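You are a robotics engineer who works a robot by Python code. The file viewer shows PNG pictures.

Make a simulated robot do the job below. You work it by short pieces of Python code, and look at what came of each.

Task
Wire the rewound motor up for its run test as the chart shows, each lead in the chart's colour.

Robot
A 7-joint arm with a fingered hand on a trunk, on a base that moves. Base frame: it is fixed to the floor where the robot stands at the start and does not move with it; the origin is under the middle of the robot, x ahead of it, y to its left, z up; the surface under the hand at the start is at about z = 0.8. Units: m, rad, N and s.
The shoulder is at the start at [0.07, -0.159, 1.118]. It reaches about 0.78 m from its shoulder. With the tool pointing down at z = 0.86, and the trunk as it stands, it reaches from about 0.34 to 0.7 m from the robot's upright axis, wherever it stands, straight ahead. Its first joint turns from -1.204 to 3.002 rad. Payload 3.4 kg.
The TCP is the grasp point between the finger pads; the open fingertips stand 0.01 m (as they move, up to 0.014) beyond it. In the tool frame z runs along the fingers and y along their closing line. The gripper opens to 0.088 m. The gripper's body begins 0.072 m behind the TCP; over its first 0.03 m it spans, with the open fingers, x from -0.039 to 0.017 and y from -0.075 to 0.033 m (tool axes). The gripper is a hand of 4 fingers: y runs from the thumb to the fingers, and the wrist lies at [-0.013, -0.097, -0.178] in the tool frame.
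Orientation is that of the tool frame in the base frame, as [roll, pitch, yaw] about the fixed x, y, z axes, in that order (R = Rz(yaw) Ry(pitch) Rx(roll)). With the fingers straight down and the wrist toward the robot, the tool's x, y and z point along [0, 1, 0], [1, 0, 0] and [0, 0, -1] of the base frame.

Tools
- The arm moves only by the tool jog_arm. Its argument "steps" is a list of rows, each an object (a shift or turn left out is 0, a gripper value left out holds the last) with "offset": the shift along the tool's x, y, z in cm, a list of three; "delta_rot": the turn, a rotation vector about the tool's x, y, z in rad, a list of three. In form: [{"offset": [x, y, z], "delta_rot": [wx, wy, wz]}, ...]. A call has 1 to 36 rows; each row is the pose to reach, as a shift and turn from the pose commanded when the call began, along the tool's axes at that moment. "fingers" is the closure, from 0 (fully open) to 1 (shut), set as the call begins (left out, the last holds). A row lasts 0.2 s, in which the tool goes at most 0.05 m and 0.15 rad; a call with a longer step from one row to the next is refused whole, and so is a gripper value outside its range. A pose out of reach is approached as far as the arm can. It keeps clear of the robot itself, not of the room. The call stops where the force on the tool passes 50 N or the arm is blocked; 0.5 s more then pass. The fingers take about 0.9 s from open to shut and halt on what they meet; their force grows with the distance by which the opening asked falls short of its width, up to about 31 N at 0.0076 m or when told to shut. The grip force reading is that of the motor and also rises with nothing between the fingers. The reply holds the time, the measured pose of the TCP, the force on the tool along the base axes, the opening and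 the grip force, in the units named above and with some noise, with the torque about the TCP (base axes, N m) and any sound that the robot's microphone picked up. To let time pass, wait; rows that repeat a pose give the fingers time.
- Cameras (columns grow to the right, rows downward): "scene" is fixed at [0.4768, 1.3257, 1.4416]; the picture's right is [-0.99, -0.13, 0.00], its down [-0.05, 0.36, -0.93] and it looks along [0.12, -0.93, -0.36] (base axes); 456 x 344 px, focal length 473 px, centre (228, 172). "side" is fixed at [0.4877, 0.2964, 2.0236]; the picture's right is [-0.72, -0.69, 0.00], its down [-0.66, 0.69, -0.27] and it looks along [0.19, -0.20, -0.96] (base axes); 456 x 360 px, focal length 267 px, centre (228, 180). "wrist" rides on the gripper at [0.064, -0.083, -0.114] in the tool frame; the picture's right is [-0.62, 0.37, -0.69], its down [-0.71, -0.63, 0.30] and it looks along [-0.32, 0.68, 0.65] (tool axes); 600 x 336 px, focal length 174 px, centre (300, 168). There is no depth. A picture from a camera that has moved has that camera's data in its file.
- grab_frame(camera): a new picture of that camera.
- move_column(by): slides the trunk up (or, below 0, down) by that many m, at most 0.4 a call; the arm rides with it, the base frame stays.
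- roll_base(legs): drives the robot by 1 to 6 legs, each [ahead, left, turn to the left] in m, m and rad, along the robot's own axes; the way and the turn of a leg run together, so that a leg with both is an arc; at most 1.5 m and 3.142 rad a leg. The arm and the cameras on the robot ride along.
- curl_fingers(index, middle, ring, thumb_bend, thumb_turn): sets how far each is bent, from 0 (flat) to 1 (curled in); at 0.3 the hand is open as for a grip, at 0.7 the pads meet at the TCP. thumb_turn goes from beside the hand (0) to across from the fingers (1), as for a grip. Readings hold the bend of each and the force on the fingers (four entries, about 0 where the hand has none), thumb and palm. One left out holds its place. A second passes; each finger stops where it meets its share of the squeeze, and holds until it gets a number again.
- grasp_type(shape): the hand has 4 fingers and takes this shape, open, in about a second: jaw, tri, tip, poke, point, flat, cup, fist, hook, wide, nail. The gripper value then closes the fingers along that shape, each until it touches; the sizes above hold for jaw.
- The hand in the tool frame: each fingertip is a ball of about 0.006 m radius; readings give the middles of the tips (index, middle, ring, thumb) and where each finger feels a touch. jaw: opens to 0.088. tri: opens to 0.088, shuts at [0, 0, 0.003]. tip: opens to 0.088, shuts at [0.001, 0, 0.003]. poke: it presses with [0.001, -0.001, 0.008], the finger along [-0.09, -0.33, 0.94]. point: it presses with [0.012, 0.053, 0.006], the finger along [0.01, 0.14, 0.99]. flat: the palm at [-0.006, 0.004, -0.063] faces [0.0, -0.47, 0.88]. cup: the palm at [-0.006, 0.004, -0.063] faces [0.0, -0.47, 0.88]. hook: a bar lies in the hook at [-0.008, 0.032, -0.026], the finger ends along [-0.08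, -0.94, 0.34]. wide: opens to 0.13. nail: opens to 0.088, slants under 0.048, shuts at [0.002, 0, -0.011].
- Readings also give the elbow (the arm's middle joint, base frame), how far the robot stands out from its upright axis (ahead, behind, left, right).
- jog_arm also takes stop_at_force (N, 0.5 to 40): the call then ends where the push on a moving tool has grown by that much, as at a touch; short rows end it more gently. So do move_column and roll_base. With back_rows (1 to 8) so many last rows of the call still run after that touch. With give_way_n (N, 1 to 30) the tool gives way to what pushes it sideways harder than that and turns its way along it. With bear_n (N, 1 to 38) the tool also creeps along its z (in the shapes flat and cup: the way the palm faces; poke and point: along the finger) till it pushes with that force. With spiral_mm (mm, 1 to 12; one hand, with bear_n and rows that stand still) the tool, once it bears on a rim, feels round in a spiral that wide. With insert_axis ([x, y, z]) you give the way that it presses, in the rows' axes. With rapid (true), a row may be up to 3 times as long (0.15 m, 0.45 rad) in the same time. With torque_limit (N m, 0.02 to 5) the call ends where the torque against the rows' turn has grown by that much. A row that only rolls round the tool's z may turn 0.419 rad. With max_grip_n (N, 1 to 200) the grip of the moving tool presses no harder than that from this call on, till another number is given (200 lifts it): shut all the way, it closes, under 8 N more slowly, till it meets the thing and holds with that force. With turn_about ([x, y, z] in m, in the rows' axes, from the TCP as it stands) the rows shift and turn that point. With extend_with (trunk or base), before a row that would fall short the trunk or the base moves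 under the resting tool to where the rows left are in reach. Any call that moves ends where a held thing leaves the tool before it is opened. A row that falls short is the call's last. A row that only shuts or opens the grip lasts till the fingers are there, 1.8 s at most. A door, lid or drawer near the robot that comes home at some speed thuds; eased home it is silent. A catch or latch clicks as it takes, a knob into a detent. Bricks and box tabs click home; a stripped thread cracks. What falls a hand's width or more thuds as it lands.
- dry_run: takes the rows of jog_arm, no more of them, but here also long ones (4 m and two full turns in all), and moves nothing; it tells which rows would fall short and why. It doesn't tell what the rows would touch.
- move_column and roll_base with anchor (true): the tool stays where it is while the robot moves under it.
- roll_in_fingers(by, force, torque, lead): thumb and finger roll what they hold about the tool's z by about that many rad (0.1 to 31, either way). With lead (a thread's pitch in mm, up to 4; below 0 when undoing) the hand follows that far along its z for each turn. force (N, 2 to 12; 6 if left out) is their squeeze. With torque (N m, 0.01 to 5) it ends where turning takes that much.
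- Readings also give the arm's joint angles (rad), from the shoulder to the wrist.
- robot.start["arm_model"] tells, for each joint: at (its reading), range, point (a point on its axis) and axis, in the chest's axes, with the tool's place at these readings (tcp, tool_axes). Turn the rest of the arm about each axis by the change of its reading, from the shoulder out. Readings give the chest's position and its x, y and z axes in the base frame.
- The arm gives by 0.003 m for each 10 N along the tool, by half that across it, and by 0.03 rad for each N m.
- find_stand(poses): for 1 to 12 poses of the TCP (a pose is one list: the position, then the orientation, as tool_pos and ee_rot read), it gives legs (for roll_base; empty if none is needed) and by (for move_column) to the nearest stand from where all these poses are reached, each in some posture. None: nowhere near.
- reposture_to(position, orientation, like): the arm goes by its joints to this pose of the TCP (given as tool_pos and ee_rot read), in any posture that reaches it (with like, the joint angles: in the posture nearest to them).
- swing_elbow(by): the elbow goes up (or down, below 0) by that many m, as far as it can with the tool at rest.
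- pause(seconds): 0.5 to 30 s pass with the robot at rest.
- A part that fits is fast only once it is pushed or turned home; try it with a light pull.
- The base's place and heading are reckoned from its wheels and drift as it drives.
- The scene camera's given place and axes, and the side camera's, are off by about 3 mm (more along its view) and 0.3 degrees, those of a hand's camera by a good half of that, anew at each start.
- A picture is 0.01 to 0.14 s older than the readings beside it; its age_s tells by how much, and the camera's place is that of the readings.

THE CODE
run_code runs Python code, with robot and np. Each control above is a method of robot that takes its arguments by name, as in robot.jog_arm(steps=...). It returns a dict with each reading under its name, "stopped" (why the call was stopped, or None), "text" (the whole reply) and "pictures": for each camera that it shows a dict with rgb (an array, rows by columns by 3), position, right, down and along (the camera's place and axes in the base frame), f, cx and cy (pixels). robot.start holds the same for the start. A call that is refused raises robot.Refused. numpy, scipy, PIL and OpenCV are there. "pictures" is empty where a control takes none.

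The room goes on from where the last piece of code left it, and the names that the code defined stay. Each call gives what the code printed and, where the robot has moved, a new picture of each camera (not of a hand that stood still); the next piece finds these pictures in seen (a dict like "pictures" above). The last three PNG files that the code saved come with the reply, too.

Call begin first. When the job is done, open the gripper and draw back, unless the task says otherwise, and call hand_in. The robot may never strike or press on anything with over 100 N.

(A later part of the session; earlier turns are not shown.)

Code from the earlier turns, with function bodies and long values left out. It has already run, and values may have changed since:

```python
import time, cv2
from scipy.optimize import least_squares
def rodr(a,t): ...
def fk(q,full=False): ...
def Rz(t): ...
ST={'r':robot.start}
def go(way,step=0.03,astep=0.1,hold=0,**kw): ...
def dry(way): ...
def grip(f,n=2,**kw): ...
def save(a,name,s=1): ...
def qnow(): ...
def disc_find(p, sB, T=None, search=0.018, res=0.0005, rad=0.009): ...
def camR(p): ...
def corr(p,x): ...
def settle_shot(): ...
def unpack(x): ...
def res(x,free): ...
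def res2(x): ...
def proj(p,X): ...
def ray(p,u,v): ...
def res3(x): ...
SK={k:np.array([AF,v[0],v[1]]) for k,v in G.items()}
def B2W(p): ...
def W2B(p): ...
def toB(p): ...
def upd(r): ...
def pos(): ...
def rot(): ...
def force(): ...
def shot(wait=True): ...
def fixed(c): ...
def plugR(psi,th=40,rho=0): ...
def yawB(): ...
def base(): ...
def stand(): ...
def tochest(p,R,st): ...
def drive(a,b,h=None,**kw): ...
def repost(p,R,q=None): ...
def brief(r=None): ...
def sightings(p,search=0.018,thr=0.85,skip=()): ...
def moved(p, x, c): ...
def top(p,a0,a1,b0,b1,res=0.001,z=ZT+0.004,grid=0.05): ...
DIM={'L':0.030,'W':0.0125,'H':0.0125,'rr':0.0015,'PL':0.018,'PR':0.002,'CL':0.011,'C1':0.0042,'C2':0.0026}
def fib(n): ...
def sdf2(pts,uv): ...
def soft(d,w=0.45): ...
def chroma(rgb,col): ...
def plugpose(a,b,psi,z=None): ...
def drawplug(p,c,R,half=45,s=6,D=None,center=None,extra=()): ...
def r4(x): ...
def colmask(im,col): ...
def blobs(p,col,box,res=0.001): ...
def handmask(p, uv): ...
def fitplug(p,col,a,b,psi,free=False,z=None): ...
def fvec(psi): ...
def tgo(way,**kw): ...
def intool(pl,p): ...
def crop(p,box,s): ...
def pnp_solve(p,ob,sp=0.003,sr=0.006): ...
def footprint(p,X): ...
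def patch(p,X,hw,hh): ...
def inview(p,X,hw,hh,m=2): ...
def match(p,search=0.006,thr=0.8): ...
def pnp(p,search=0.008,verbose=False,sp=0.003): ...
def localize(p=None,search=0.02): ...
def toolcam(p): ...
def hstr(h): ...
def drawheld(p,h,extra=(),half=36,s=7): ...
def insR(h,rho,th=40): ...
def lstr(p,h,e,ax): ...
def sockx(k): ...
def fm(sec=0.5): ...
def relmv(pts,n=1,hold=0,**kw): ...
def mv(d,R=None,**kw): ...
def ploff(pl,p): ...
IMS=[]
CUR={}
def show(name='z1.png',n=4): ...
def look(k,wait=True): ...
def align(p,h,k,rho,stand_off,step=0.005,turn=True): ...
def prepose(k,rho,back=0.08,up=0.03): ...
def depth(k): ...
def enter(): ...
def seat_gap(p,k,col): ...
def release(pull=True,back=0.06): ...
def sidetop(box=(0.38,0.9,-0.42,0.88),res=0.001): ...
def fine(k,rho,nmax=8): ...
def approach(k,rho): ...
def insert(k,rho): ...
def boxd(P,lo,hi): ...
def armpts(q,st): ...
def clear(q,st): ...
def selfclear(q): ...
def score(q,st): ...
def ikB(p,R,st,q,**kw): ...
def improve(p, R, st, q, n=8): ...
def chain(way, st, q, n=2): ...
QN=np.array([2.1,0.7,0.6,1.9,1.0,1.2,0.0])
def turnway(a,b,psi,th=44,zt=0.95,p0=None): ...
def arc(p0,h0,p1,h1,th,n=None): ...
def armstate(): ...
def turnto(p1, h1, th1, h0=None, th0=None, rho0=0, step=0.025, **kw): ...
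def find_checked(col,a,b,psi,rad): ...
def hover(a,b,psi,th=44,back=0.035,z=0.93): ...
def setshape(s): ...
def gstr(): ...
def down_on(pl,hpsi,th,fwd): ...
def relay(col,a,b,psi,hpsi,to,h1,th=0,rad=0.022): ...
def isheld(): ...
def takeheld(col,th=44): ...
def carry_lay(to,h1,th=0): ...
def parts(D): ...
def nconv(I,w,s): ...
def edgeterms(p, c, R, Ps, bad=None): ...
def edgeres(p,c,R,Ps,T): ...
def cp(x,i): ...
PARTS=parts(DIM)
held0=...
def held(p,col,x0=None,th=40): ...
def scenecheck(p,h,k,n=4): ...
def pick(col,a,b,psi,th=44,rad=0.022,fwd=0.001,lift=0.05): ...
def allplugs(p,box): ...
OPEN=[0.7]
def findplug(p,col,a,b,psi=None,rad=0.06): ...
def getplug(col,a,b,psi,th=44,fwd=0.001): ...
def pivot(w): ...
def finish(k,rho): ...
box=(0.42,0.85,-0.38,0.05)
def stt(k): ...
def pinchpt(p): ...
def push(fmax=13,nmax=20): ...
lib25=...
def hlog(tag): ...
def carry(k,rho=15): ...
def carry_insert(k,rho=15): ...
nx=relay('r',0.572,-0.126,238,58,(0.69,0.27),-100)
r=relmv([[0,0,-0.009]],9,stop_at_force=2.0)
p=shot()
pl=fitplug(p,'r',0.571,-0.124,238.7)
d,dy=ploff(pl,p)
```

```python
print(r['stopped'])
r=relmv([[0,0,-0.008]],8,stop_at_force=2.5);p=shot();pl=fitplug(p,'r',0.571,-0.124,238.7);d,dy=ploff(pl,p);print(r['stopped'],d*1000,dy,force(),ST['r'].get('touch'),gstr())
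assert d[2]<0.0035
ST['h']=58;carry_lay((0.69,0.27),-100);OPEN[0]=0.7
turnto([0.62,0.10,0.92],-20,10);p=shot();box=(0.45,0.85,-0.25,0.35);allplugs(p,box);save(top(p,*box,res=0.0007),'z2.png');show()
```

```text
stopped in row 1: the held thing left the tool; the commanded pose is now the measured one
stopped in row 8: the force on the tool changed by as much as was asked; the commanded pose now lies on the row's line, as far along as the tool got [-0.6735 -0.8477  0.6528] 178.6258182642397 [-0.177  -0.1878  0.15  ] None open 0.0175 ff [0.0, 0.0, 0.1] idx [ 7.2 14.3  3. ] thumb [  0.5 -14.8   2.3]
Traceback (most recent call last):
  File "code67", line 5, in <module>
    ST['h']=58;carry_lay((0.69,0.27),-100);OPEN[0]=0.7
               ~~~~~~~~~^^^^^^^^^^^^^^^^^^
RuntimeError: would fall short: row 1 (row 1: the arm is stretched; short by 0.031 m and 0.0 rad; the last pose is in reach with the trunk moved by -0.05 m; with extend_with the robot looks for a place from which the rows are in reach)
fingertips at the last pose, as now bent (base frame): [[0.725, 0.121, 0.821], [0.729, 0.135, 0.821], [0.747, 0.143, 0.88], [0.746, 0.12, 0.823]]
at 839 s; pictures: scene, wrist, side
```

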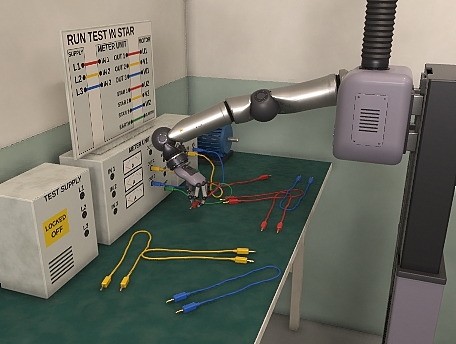

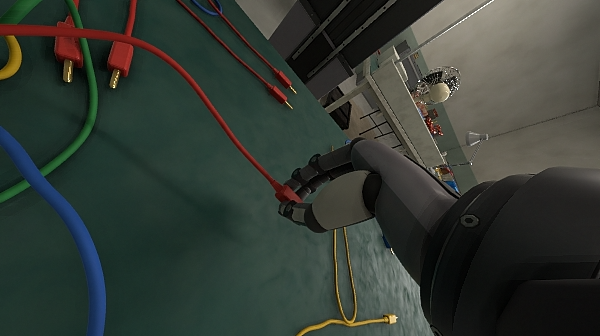

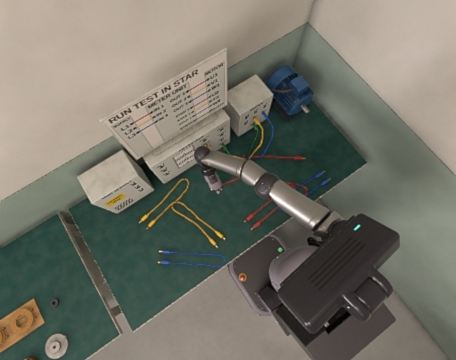

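```python
def lay(to,h1,th=0):
    turnto([to[0],to[1],0.86],h1,th,step=0.02);turnto([to[0],to[1],0.824],h1,th,step=0.015)
    r=relmv([[0,0,-0.02]],13,stop_at_force=1.5);print('laid z',pos()[2].round(4),'stop' if r['stopped'] else 'NO TOUCH',isheld())
    grip(0.7,3);relmv([[0,0,0.01],[0,0,0.07]],3)
OPEN[0]=0.7;print(armstate());lay((0.645,0.26),-100)
turnto([0.60,0.10,0.92],-20,10);p=shot();box=(0.45,0.85,-0.25,0.35);allplugs(p,box);save(top(p,*box,res=0.0007),'z2.png')
```

```text
clear 0.023 self 0.146 marg 0.24
laid z 0.8103 stop True
r [(0.664, 0.076, 53.0), (0.639, 0.092, 30.0), (0.604, -0.143, -123.0), (0.459, 0.203, 92.0)]
b [(0.815, -0.229, -46.0), (0.48, -0.172, -100.0)]
at 852 s; pictures: scene, wrist, side, z2.png
```

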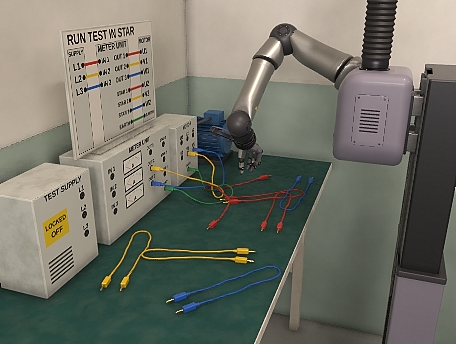

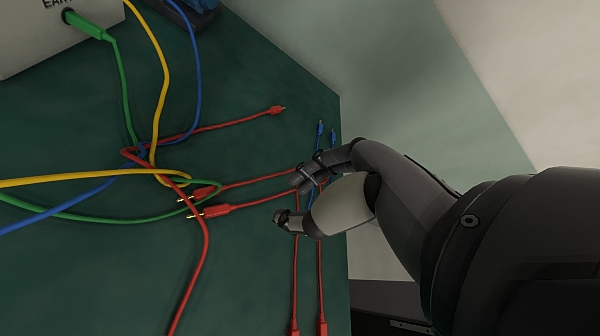

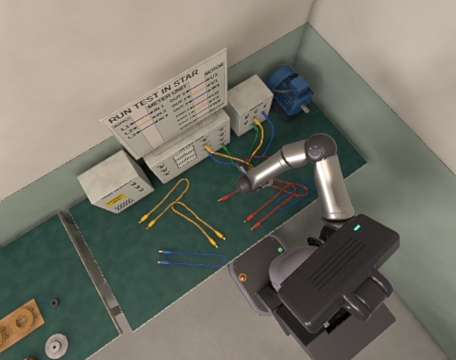

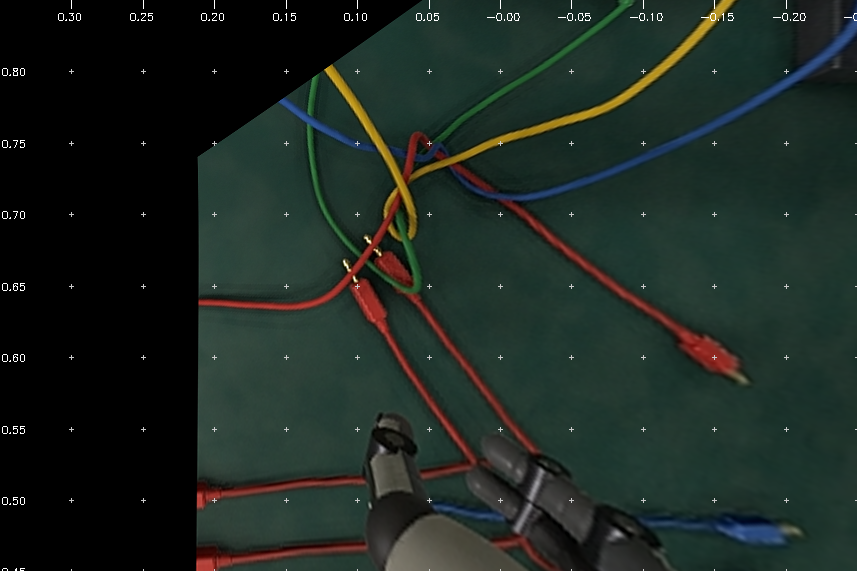

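```python
lib26=r'''
def unflip(pB=None,psi=20,th=20):
    if qnow()[5]>0.25 and abs(qnow()[4])<2.5: return
    if pos()[2]<0.9: mv([0,0,0.91-pos()[2]],step=0.02)
    st=stand();pB=np.array([0.60,pos()[1],0.93]) if pB is None else np.array(pB);R=plugR(psi,th,0)
    q,e=ikB(pB,R,st,QN,center=0.3);q,s=improve(pB,R,st,q)
    c=min(min(clear(qnow()*(1-t)+q*t,st),selfclear(qnow()*(1-t)+q*t)) for t in np.linspace(0.1,1,10))
    z=min((fk(qnow()*(1-t)+q*t)[0][2]+st[3]) for t in np.linspace(0,1,10))
    if e>1e-3 or c<0.02 or z<0.87: raise RuntimeError('unflip %s %s %s'%(e,c,z))
    repost(pB,R,q);ST['h']=psi
def carry_lay(to,h1,th=0):
    r=grip(1.0,4,max_grip_n=7);r=relmv([[0,0,0.01],[0,0,0.06]],3)
    if not isheld(): print(gstr());show();raise RuntimeError('not held')
    turnto([to[0],to[1],0.87],h1,th,step=0.02);lay(to,h1,th)
def seek(col,a,b,psi,rad=0.06):
    # look from behind and above, return the nearest plug of that colour
    setshape('tip');hover(a,b,psi,44,back=0.065);p=shot();pl=findplug(p,col,a,b,psi,rad)
    print('seek',pl['c'][:2].round(3),round(pl['psi']),'rms',round(pl['rms'],2))
    if pl['rms']>0.2: IMS.append(drawplug(p,pl['c'],pl['R'],60,3));show();raise RuntimeError('doubtful')
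    return pl['c'][0],pl['c'][1],pl['psi']
'''
open('lib26.py','w').write(lib26);exec(lib26)
nx=relay('r',0.603,-0.143,239,59,(0.575,-0.11),130);unflip([0.58,-0.1,0.93])
nx=seek('r',0.575,-0.11,-70);show()
```

```text
plug r [ 0.6037 -0.1441] 231.8 rms 0.11
down: off mm [-0.5  0.4  0.5] dyaw -0.2 F [-0.1 -0.2  0. ] clear 0.069 self 0.211 marg 0.60
laid z 0.8101 stop True
seek [ 0.572 -0.115] -84 rms 0.13
at 898 s; pictures: scene, wrist, side, z1.png
```

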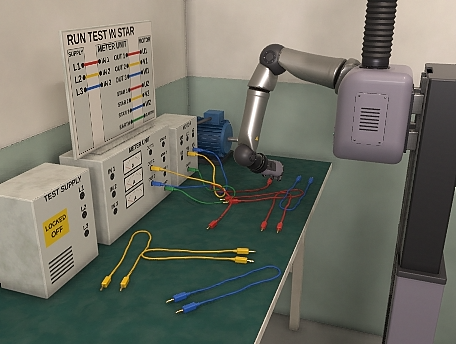

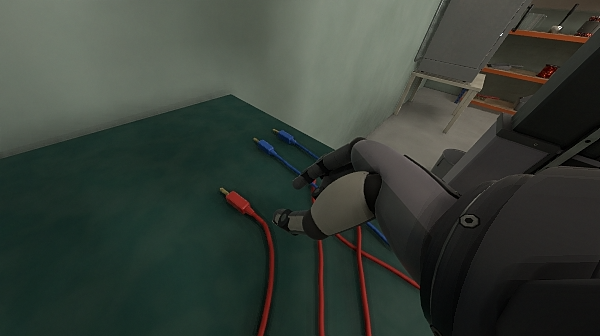

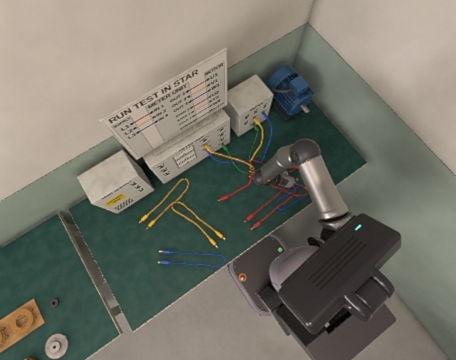

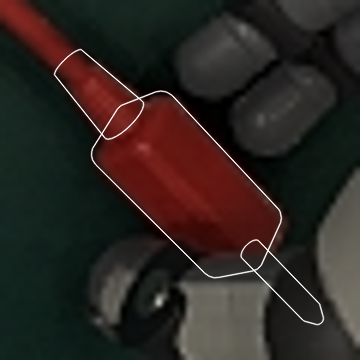

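```python
src=lib25.replace("turnto([0.70,0.5*(pos()[1]+p1[1]),max(0.90,p1[2])],0,CUR['th'],step=0.015);hlog('mid')","turnto([0.66,0.3*pos()[1]+0.7*p1[1],max(0.93,p1[2])],0,CUR['th'],step=0.015)")
exec(src);open('lib25.py','w').write(src)
getplug('r',*nx);carry_insert('U1',5);brief();show()
```

```text
plug r [ 0.5739 -0.1141] -84.3 rms 0.13
down: off mm [ 1.3 -0.2  2.2] dyaw 0.2 F [-0.2  0.   0.9] clear 0.029 self 0.188 marg 0.69
held mm [1.2 0.4 4. ] yaw/pitch/roll [ 2.8 -5.9 -8.4] rms 0.12 open 0.0069 ff [13.4, 0.0, 13.5] idx [5.3 8.9 3.1] thumb [ 3.2 -9.8  3.9]
pre ypr [-0. -7. -1.] dx -0.4 rms 0.1 | clear 0.113 self 0.140 marg 0.50
localize good 11 of 11 shift mm [0.6 0.5 0.4] yaw 0.0
fine -5.1,0.8,0.3/0,-0 -2.8,-1.1,0.4/-1,-2 -3.7,-0.1,-0.4/0,-1 -3.7,-0.1,-0.5/0,-1 | held mm [-1.   0.5  2.2] yaw/pitch/roll [-1.  -3.6 -2.8] rms 0.12 pnp 8 cam a 0.803
enter [5.9 0.4 0.3] [-2.4 -0.2  0.6] 
push depth/F(off): 7/4,0.3,0.0(2) 8/7,-0.1,1.6(2) 12/3,0.1,-0.3(2) 13/7,0.6,0.6(1) 14/10,0.7,-0.4(2) 18/8,0.0,0.4(2) 19/10,0.2,-0.3(1) 19/13,0.4,-0.6(2) 19/12,0.4,-0.5(1)
released U1 pull N 1.4 gap mm 0.1 pnp 6
t 960.6 P [ 0.7894 -0.0136  0.9437] F [-0.2  0.7 -0.2] open 0.0237 gf 0.0 q [2.16 0.11 0.04 1.72 1.17 0.65 0.4 ] stop None
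at 961 s; pictures: scene, wrist, side, z1.png
```

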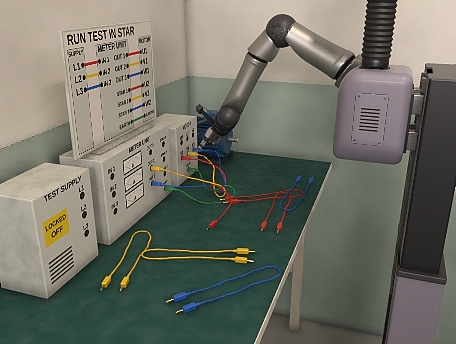

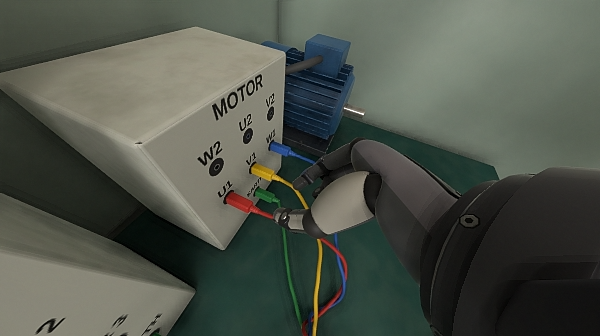

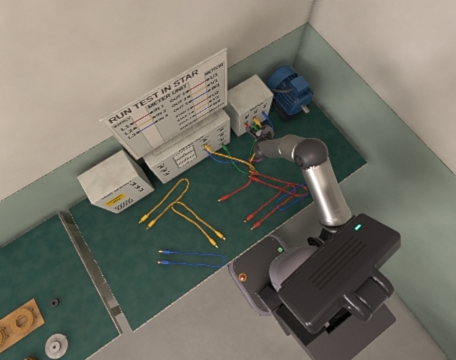

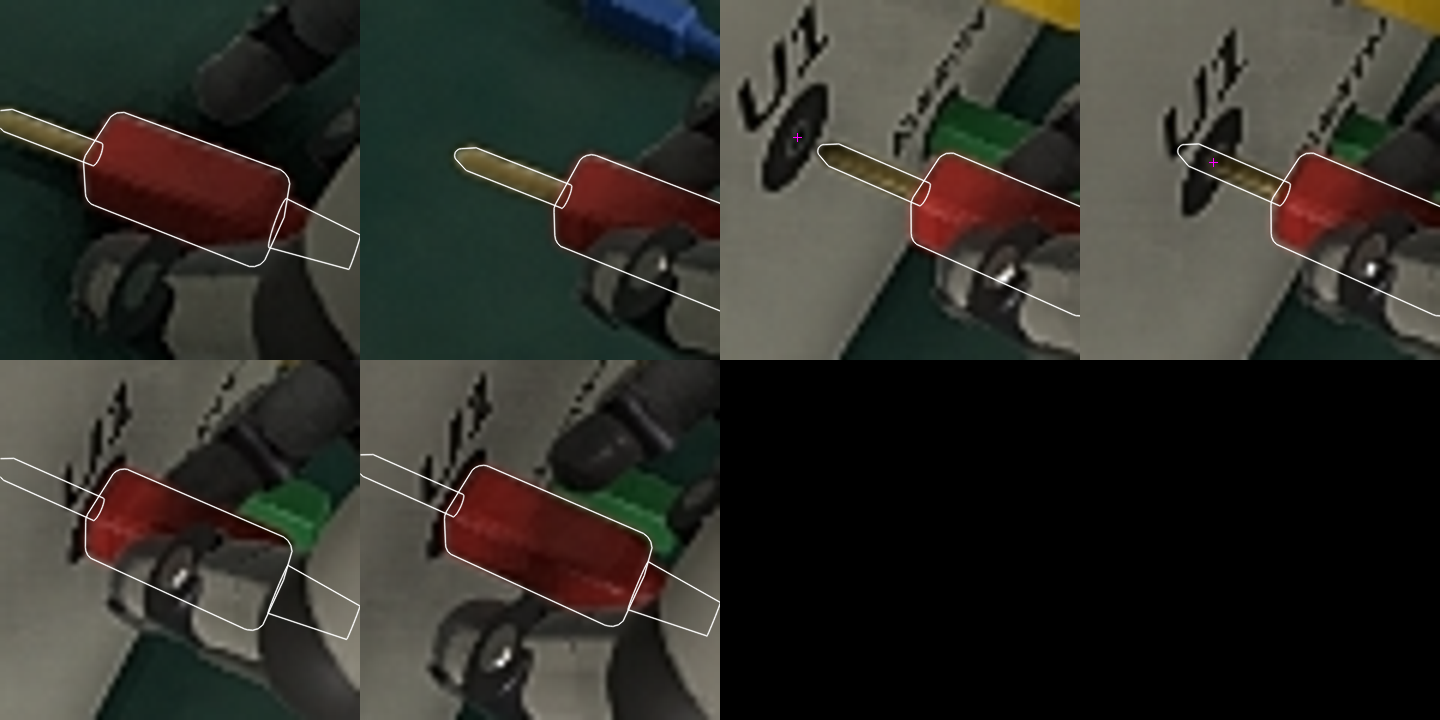

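```python
mv([-0.08,0,0.01]);turnto([0.54,-0.14,0.90],70,15);p=shot();box=(0.39,0.78,-0.25,0.32);allplugs(p,box);save(top(p,0.40,0.72,-0.16,0.2,0.00035),'z2.png')
```

```text
r [(0.66, 0.076, 40.0), (0.641, 0.096, 34.0)]
b [(0.483, -0.171, -92.0)]
at 966 s; pictures: scene, wrist, side, z2.png
```

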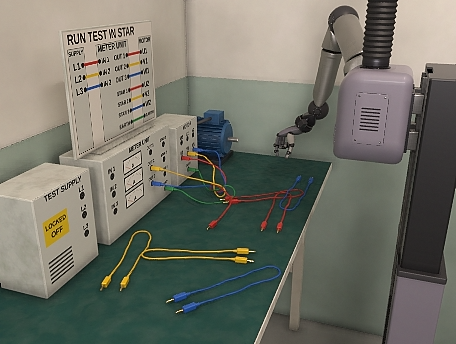

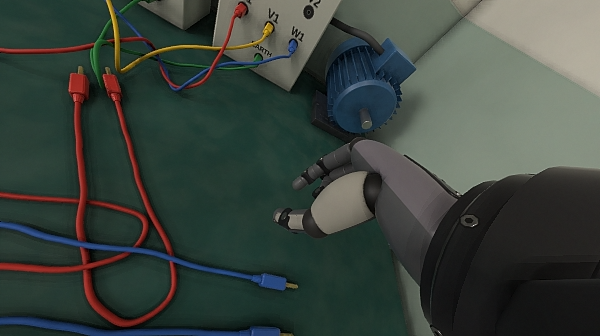

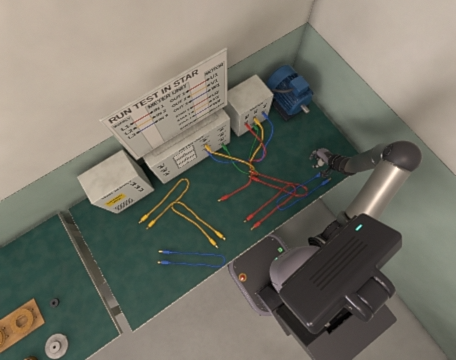

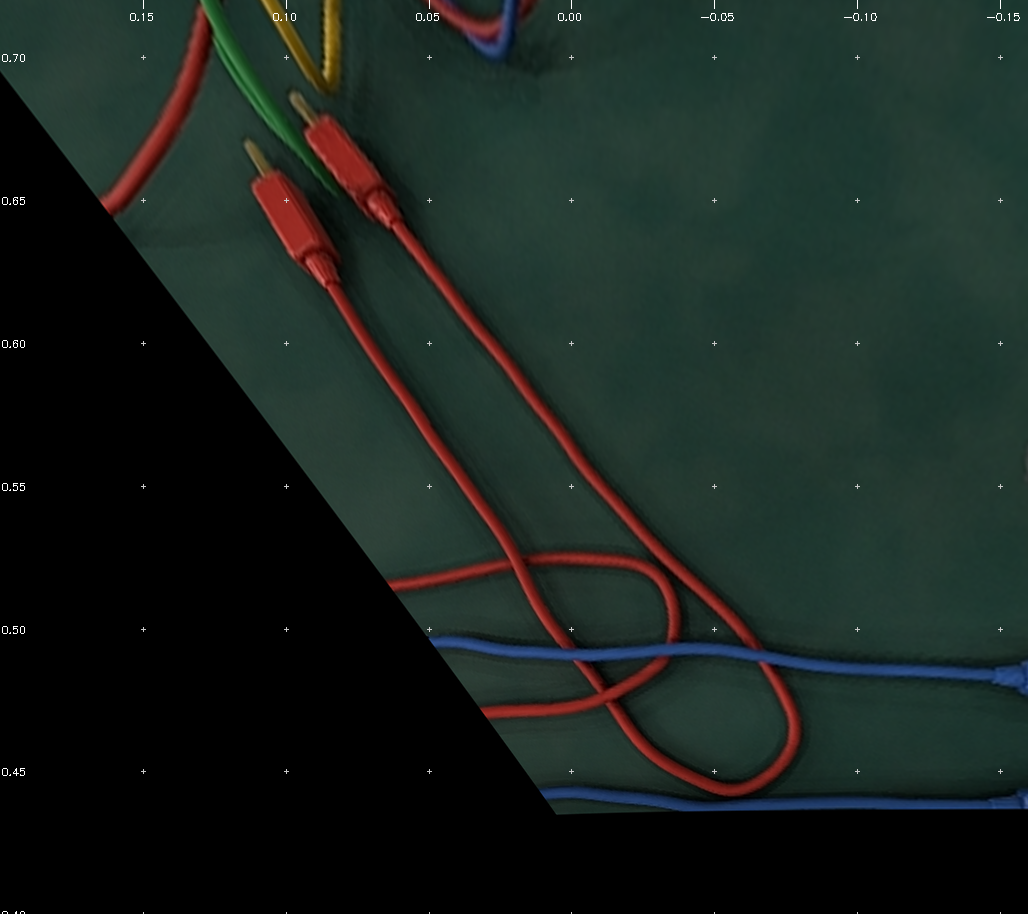

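```python
src=lib25.replace("turnto([0.70,0.5*(pos()[1]+p1[1]),max(0.90,p1[2])],0,CUR['th'],step=0.015);hlog('mid')","turnto([0.66,0.3*pos()[1]+0.7*p1[1],max(0.93,p1[2])],0,CUR['th'],step=0.015)").replace("prepose(k,rho)","prepose(k,rho,0.055,0.045)")
exec(src);open('lib25.py','w').write(src)
unflip();getplug('b',0.483,-0.171,-92);carry_insert('STAR3',15);brief();show()
```

```text
plug b [ 0.4806 -0.1729] -92.6 rms 0.12
down: off mm [0.8 0.4 2.6] dyaw 0.1 F [ 0.4 -0.2  0.7] clear 0.027 self 0.214 marg 0.70
held mm [-2.4  0.4  3.6] yaw/pitch/roll [ 11.5   1.4 -14.5] rms 0.15 open 0.0069 ff [13.9, 0.1, 14.0] idx [2.9 9.2 3. ] thumb [-1.9 -8.3  1.9]
pre ypr [ 9. -3. -8.] dx 3.3 rms 0.11 | clear 0.090 self 0.160 marg 0.55
localize good 14 of 14 shift mm [-1.  -1.5  1. ] yaw 0.03
fine -4.7,0.7,-2.8/2,-3 -4.5,-1.0,-2.3/-0,-6 -5.4,-0.0,-0.4/-0,-2 -3.2,-0.1,0.8/1,-3 -3.7,-2.0,1.0/-2,-3 -2.0,-1.2,0.3/-4,-3 -3.1,0.8,0.1/-2,-3 -3.3,2.5,2.0/1,0 | held mm [-3.   0.4  1.4] yaw/pitch/roll [ 8.  -0.8 -5. ] rms 0.13 pnp 4 cam a 0.818
enter [ 5.8  0.5 -0.3] [-2.   0.2  0.1] 
pivot deg [ 0.  -2.9  1. ]
push depth/F(off): 7/5,-0.2,0.1(2) 8/8,-0.7,0.8(3) 10/3,0.3,-0.4(3) 12/4,-0.1,-0.6(1) 13/8,0.1,-0.3(2) 14/9,0.4,0.4(1) 15/11,0.0,-0.0(1) 18/8,-0.9,-0.1(1) 19/11,0.6,0.3(1) 20/14,-0.0,-1.3(1) 20/13,0.1,0.4(2)
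released STAR3 pull N 5.5 gap mm -0.3 pnp 4
t 1058.7 P [0.7861 0.1162 0.9319] F [-0.   0.1  0.2] open 0.0244 gf 0.0 q [1.99 0.21 0.54 1.64 1.27 1.04 0.38] stop None
at 1059 s; pictures: scene, wrist, side, z1.png
```

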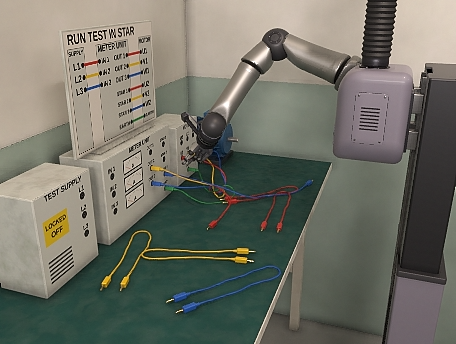

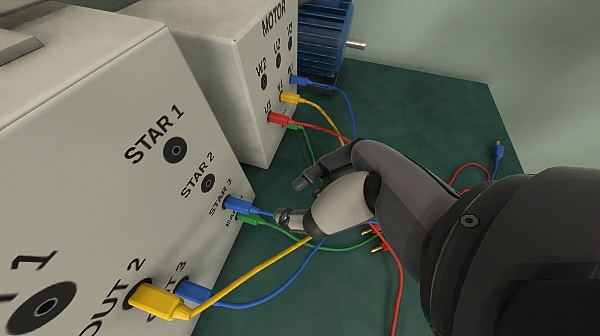

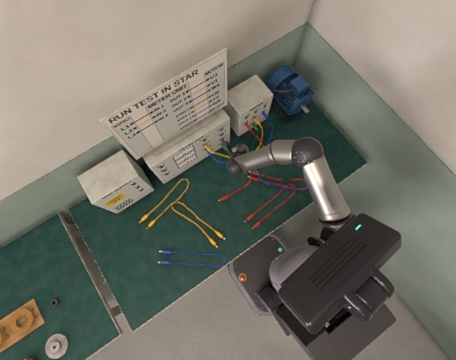

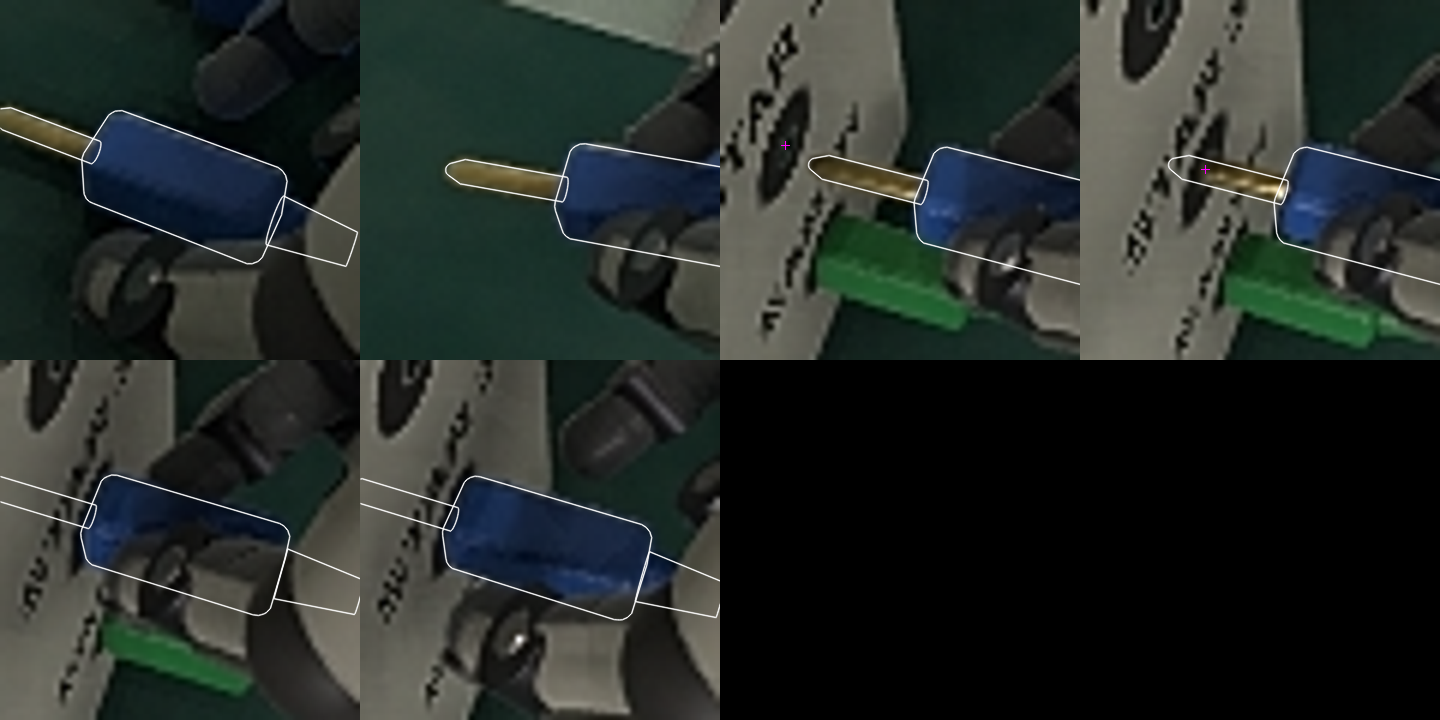

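```python
mv([-0.08,0,0.03]);nx=seek('b',0.44,-0.17,-100);getplug('b',*nx);carry_insert('W2',10);brief();show()
```

```text
seek [ 0.437 -0.146] -105 rms 0.12
plug b [ 0.4389 -0.1466] -104.9 rms 0.11
down: off mm [0.4 0.7 2.1] dyaw -0.2 F [-0.  -0.2  0.1] clear 0.028 self 0.214 marg 0.74
held mm [-2.   0.6  2. ] yaw/pitch/roll [ 2.3 -2.  -5.1] rms 0.17 open 0.0086 ff [13.2, 0.0, 13.3] idx [1.4 8.9 2.9] thumb [ -0.6 -10.2   1.5]
pre ypr [ 33. -30.   4.] dx 1.0 rms 0.34 | clear 0.130 self 0.141 marg 0.65
Traceback (most recent call last):
  File "code73", line 2, in <module>
    mv([-0.08,0,0.03]);nx=seek('b',0.44,-0.17,-100);getplug('b',*nx);carry_insert('W2',10);brief();show()
                                                                     ~~~~~~~~~~~~^^^^^^^^^
RuntimeError: plug skewed in the pinch
at 1094 s; pictures: scene, wrist, side, z1.png
```

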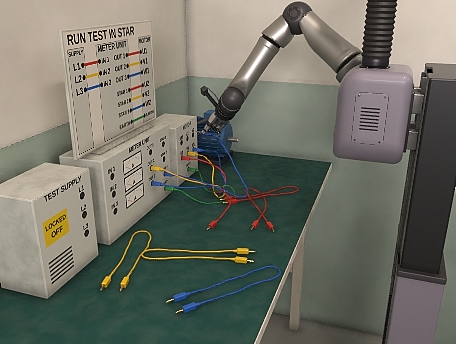

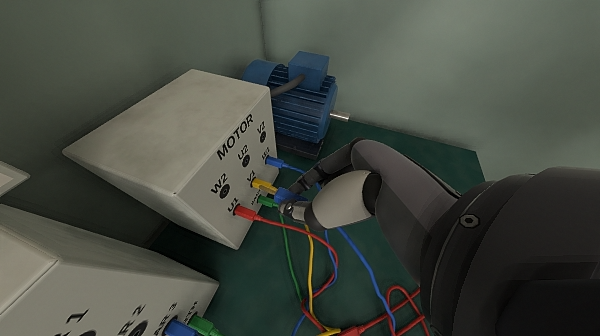

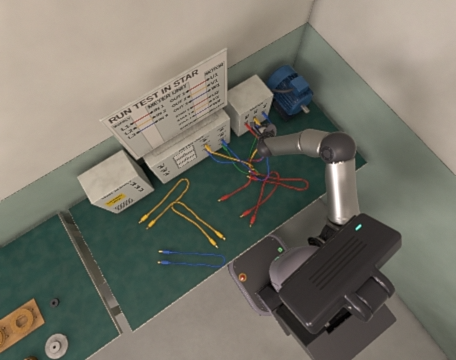

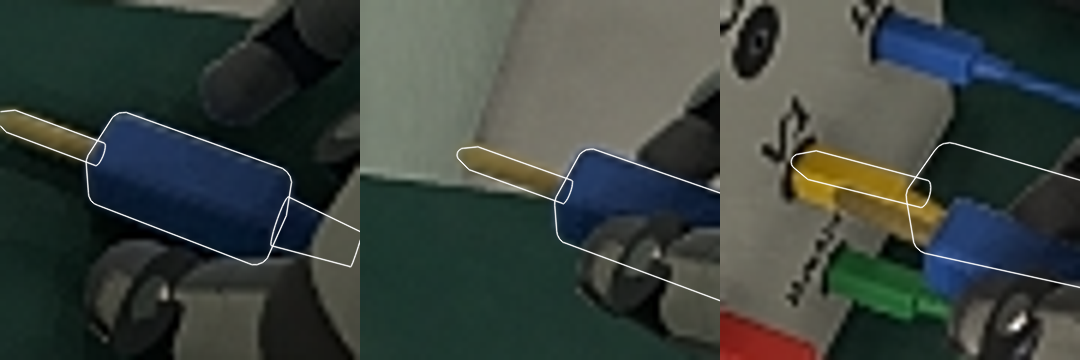

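```python
lib27=r'''
def held(p,col,x0=None,th=40):
    q=toolcam(p);R0=plugR(0,th,0).T
    c0=np.array([0.001,-0.001,0.0025])+R0@[-0.001,0,-0.002]
    def pose(x): return c0+R0@x[:3],R0@Rz(x[3])@rodr([0,1.,0],x[4])@rodr([1.,0,0],x[5])
    U,V=np.meshgrid(np.arange(600),np.arange(336));a=p['rgb'].astype(float);sat=(a.max(2)-a.min(2))/(a.max(2)+8)
    sig=np.array([0.008,0.0006,0.002,0.09,0.3,0.2])*3;xm=np.array([0,0.0006,0,0.03,0,0])
    def refine(x,n=5):
        grey=(sat<0.33)&(U>277)&(V>196+np.maximum(0,283-U)*0.8)&(V>proj(q,pose(x)[0])[1]-3+(U-290)*0.1)
        bad=(cv2.dilate(grey.astype(np.uint8),np.ones((3,3),np.uint8))>0)|(U>301)
        for it in range(n):
            T=edgeterms(q,*pose(x),PARTS,lambda U,V:bad[V,U])
            s=least_squares(lambda y:np.r_[edgeres(q,*pose(y),PARTS[:2],T),(y-xm)/sig],x,x_scale=[0.001]*3+[0.03]*3,max_nfev=4,loss='soft_l1',f_scale=0.3);x=s.x
        return np.sqrt(np.mean(s.fun**2)),x
    best=(9,None)
    try: best=refine(held0(p,col,x0,th)['x'].copy())
    except Exception as ex: print('held0',ex)
    if best[0]>0.16:
        for xi in ([] if x0 is None else [np.array(x0)])+[np.array([-0.001,0.0005,0.002,0.02,-0.05,-0.05])]:
            c=refine(xi,7)
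            if c[0]<best[0]: best=c
            if best[0]<0.16: break
    rms,x=best;c,R=pose(x)
    return dict(c=c,R=R,x=x,tip=c+R[:,0]*(DIM['L']/2+DIM['PL']),rms=rms,col=col)
def hlog(tag):
    h=held(shot(),CUR['col'],CUR['h']['x'],CUR['th']);ft=np.array(ST['r']['fingertips'])
    print(tag,'ypr',np.degrees(h['x'][3:]).round(0),'dx',round((ft[0,0]-ft[3,0])*1000,1),'rms',round(h['rms'],2),end=' | ')
    if not isheld(): print(gstr());show();raise RuntimeError('lost')
    if h['rms']<0.25: CUR['h']=h
    return CUR['h']
def approach(k,rho):
    CUR['k']=k;CUR['rho']=rho
    localize()
    w=[prepose(k,rho,0.022,0)];t=dry(w+[prepose(k,rho,-0.028,0)])
    if not t.startswith('every'): raise RuntimeError(t[:600])
    r=go(w,step=0.005,stop_at_force=4)
    if r['stopped']: brief();raise RuntimeError('stopped on approach')
    for so in (0.010,0.005):
        h0=CUR['h'];p,h,e,ax=look(k)
        if h['rms']>0.25: h=CUR['h']=h0;print('poor fit, kept last')
        if np.abs(np.degrees(h['x'][3:5])).max()>15: IMS.append(drawheld(p,h,half=30,s=6));show();raise RuntimeError('plug skewed in the pinch '+hstr(h))
        align(p,h,k,rho,so,turn=np.degrees(np.hypot(*(p['tR']@h['R'][:,0])[1:]))>1.5)
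'''
open('lib27.py','w').write(lib27);exec(lib27)
CUR['h']=held(shot(),'b',np.r_[-0.002,0.0006,0.002,np.radians([2.3,-2,-5])],44);print(hstr(CUR['h']))
assert abs(CUR['h']['x'][3:5]).max()<0.25
insert('W2',10);ST['h']=0;brief();show()
```

```text
held mm [-3.8  2.8  1.8] yaw/pitch/roll [  8.8 -24.2   0.2] rms 0.28
Traceback (most recent call last):
  File "code74", line 47, in <module>
    assert abs(CUR['h']['x'][3:5]).max()<0.25
           ^^^^^^^^^^^^^^^^^^^^^^^^^^^^^^^^^^
AssertionError
at 1094 s; pictures: scene, wrist, side
```

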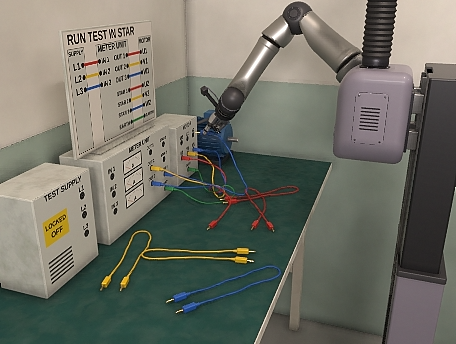

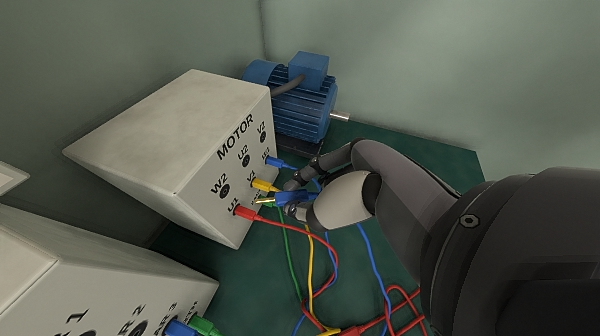

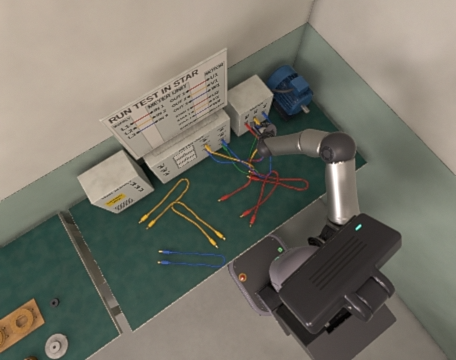

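```python
print(gstr(),ST['r']['gripper_force'],ST['r']['bend'],ST['r'].get('touch'))
IMS.append(crop(shot(False),(245,160,325,240),4.5))
for i in range(3):
    p=shot();print(gstr(),ST['r']['gripper_force'],ST['r'].get('touch'));IMS.append(crop(p,(245,160,325,240),4.5))
show()
```

```text
open 0.0084 ff [11.9, 0.0, 12.2] idx [5.5 7.7 2.6] thumb [-3.9 -7.7  0.7] 13.9 [0.69, 1.0, 1.0, 0.67, 1.0] [[0.005, 0.0056, 0.0033], None, None, [-0.001, -0.0051, 0.0017]]
open 0.0094 ff [13.5, 0.1, 13.4] idx [1.  9.2 3.6] thumb [ -0.5 -10.1   1.9] 13.7 [[0.0005, 0.0061, 0.0035], None, None, [0.0001, -0.006, 0.0019]]
open 0.0094 ff [13.4, 0.0, 13.4] idx [1.  9.2 3.6] thumb [ -0.5 -10.1   1.9] 14.2 [[0.0012, 0.0063, 0.0035], None, None, [-0.0001, -0.0063, 0.0021]]
open 0.0086 ff [12.9, 0.0, 13.0] idx [1.6 8.5 2.6] thumb [ -0.5 -10.1   1.9] 14.4 [[0.0012, 0.0061, 0.0028], None, None, [0.0001, -0.0063, 0.0019]]
at 1099 s; pictures: scene, wrist, side, z1.png
```

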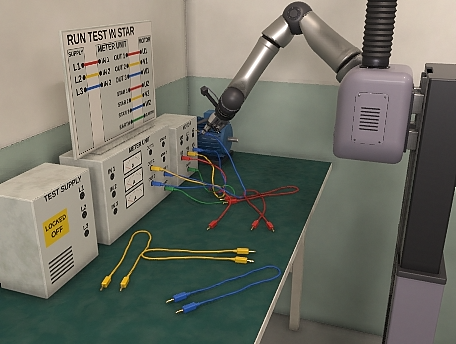

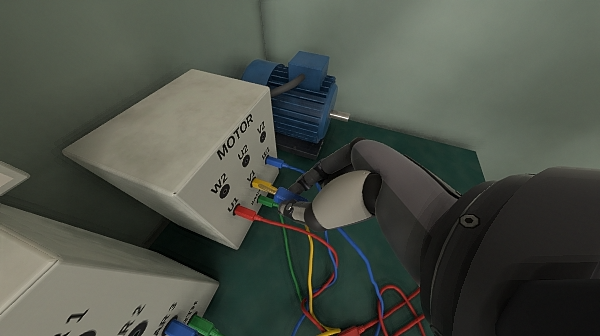

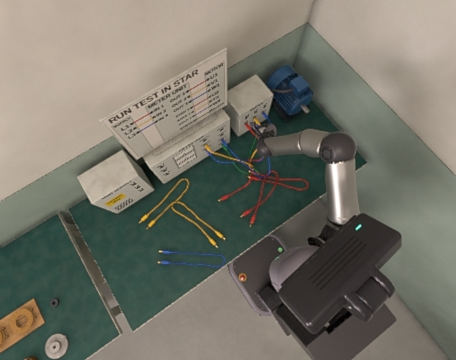

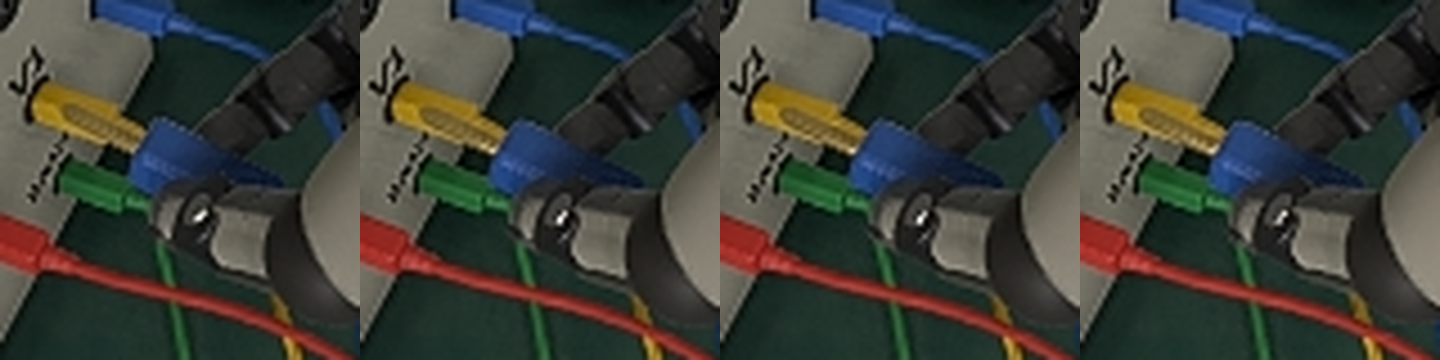

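```python
def mkh(x,col,th=44):
    R0=plugR(0,th,0).T;c=np.array([0.001,-0.001,0.0025])+R0@[-0.001,0,-0.002]+R0@x[:3];R=R0@Rz(x[3])@rodr([0,1.,0],x[4])@rodr([1.,0,0],x[5])
    return dict(c=c,R=R,x=np.array(x),tip=c+R[:,0]*0.03345,rms=0,col=col)
CUR['h']=mkh(np.r_[-0.002,0.0006,0.002,np.radians([0,-3,-3])],'b')
insert('W2',10);ST['h']=0;brief();show()
```

```text
localize good 9 of 9 shift mm [1.3 2.2 1.1] yaw -0.08
fine -5.9,1.2,0.9/-0,1 -3.2,0.9,1.5/1,2 -3.6,0.4,0.3/1,2 -4.6,-2.6,-2.4/-5,-1 -2.0,0.0,1.3/-0,0 -6.1,-0.2,-1.7/1,-2 -7.7,13.3,-1.6/24,-3 -0.4,-7.2,-2.8/6,-8 | held mm [0.5 0.4 1.3] yaw/pitch/roll [ -0.3 -18.3  -4.7] rms 0.15 pnp 5 cam a 0.813
enter [ 1.  -1.2  4.8] [-1.5 -0.1  0.1] stop
fine -5.6,-5.2,5.5/0,7 -7.4,5.8,-4.5/9,-5 -4.2,-0.3,1.1/-0,1 -2.3,-4.7,1.6/-10,1 -6.9,2.8,-0.7/6,1 -5.9,-0.1,2.0/1,2 -3.6,0.1,0.3/1,2 -3.6,0.1,0.3/1,2 | held mm [-0.6  0.4  1.3] yaw/pitch/roll [  0.5 -16.8   1. ] rms 0.14 pnp 3 cam a 0.827
pnp: few 1
enter [ 5.9  1.9 -1.6] [-2.  -0.8  0.2] stop
pnp: few 1
pivot deg [ 0.  -6.2  2.6]
pnp: few 1
pnp: few 0
pnp: few 1
pnp: few 0
push depth/F(off): 5/2,-1.3,-1.2(4) 7/5,-0.6,-0.8(2) 8/9,-0.2,-0.1(2) 9/11,-0.1,0.8(3) 8/10,-0.7,-0.2(4) 9/12,-0.9,-0.4(3) 9/13,-1.0,-0.7(2) 13/9,0.3,0.1(2) 14/9,0.8,1.0(1) 15/11,0.1,0.1(1) 15/12,0.9,0.4(1) 20/9,-0.1,0.2(1) 20/9,-0.1,0.5(2) 20/13,0.4,-0.4(1) 22/14,-0.8,0.3(1)
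pnp: few 0
released W2 pull N 1.8 gap mm -0.6 pnp 0
t 1175.3 P [ 0.7959 -0.02    1.0018] F [-0.5  0.4  0.2] open 0.0251 gf 0.0 q [ 2.32  0.38  0.18  1.73  1.32  0.69 -0.08] stop None
at 1175 s; pictures: scene, wrist, side, z1.png
```

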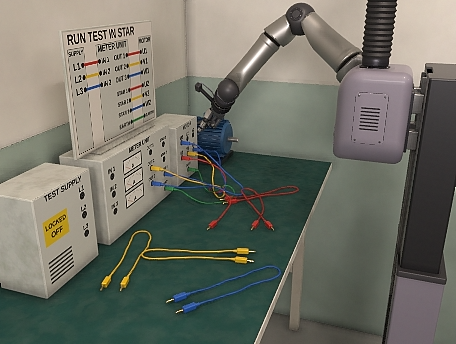

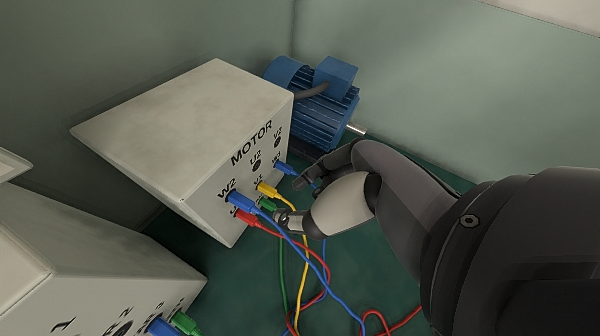

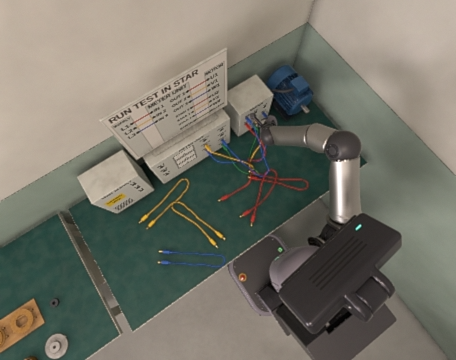

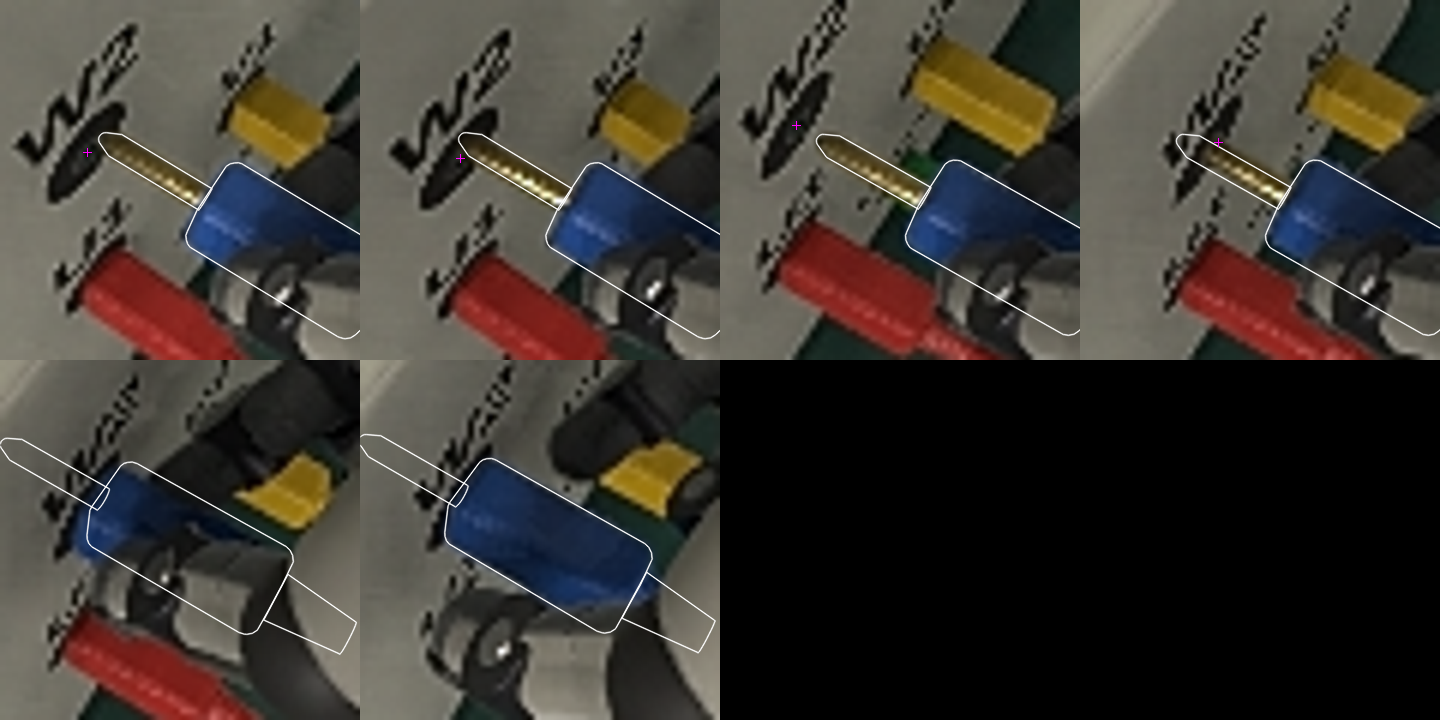

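```python
lib28=r'''
def look(k,wait=True):
    prev=None
    for i in range(6):
        p=shot();h=held(p,CUR['col'],CUR['h']['x'],CUR['th'])
        if h['rms']<0.25 and prev is not None and np.linalg.norm(h['tip']-prev['tip'])<0.0009: break
        if h['rms']<0.2 and prev is None and np.linalg.norm(h['tip']-CUR['h']['tip'])<0.0007: break
        prev=h
    p=pnp(p);CUR['h']=h
    return p,h,p['tp']+p['tR']@h['tip']-SK[k],p['tR']@h['R'][:,0]
def hlog(tag):
    for i in range(3):
        h=held(shot(),CUR['col'],CUR['h']['x'],CUR['th']);ft=np.array(ST['r']['fingertips'])
        if np.abs(np.degrees(h['x'][3:5])).max()<12: break
    print(tag,'ypr',np.degrees(h['x'][3:]).round(0),'dx',round((ft[0,0]-ft[3,0])*1000,1),'rms',round(h['rms'],2),end=' | ')
    if not isheld(): print(gstr());show();raise RuntimeError('lost')
    if h['rms']<0.22: CUR['h']=h
    return CUR['h']
'''
open('lib28.py','w').write(lib28);exec(lib28)
mv([-0.09,0,0.0]);turnto([0.55,-0.12,0.93],60,15);p=shot();s=fixed('side');box=(0.39,0.82,-0.2,0.5)
save(np.hstack([top(p,0.39,0.82,-0.2,0.25,res=0.0007),top(s,0.39,0.82,-0.1,0.55,res=0.0007)]),'z2.png')
```

```text
at 1181 s; pictures: scene, wrist, side, z2.png
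```

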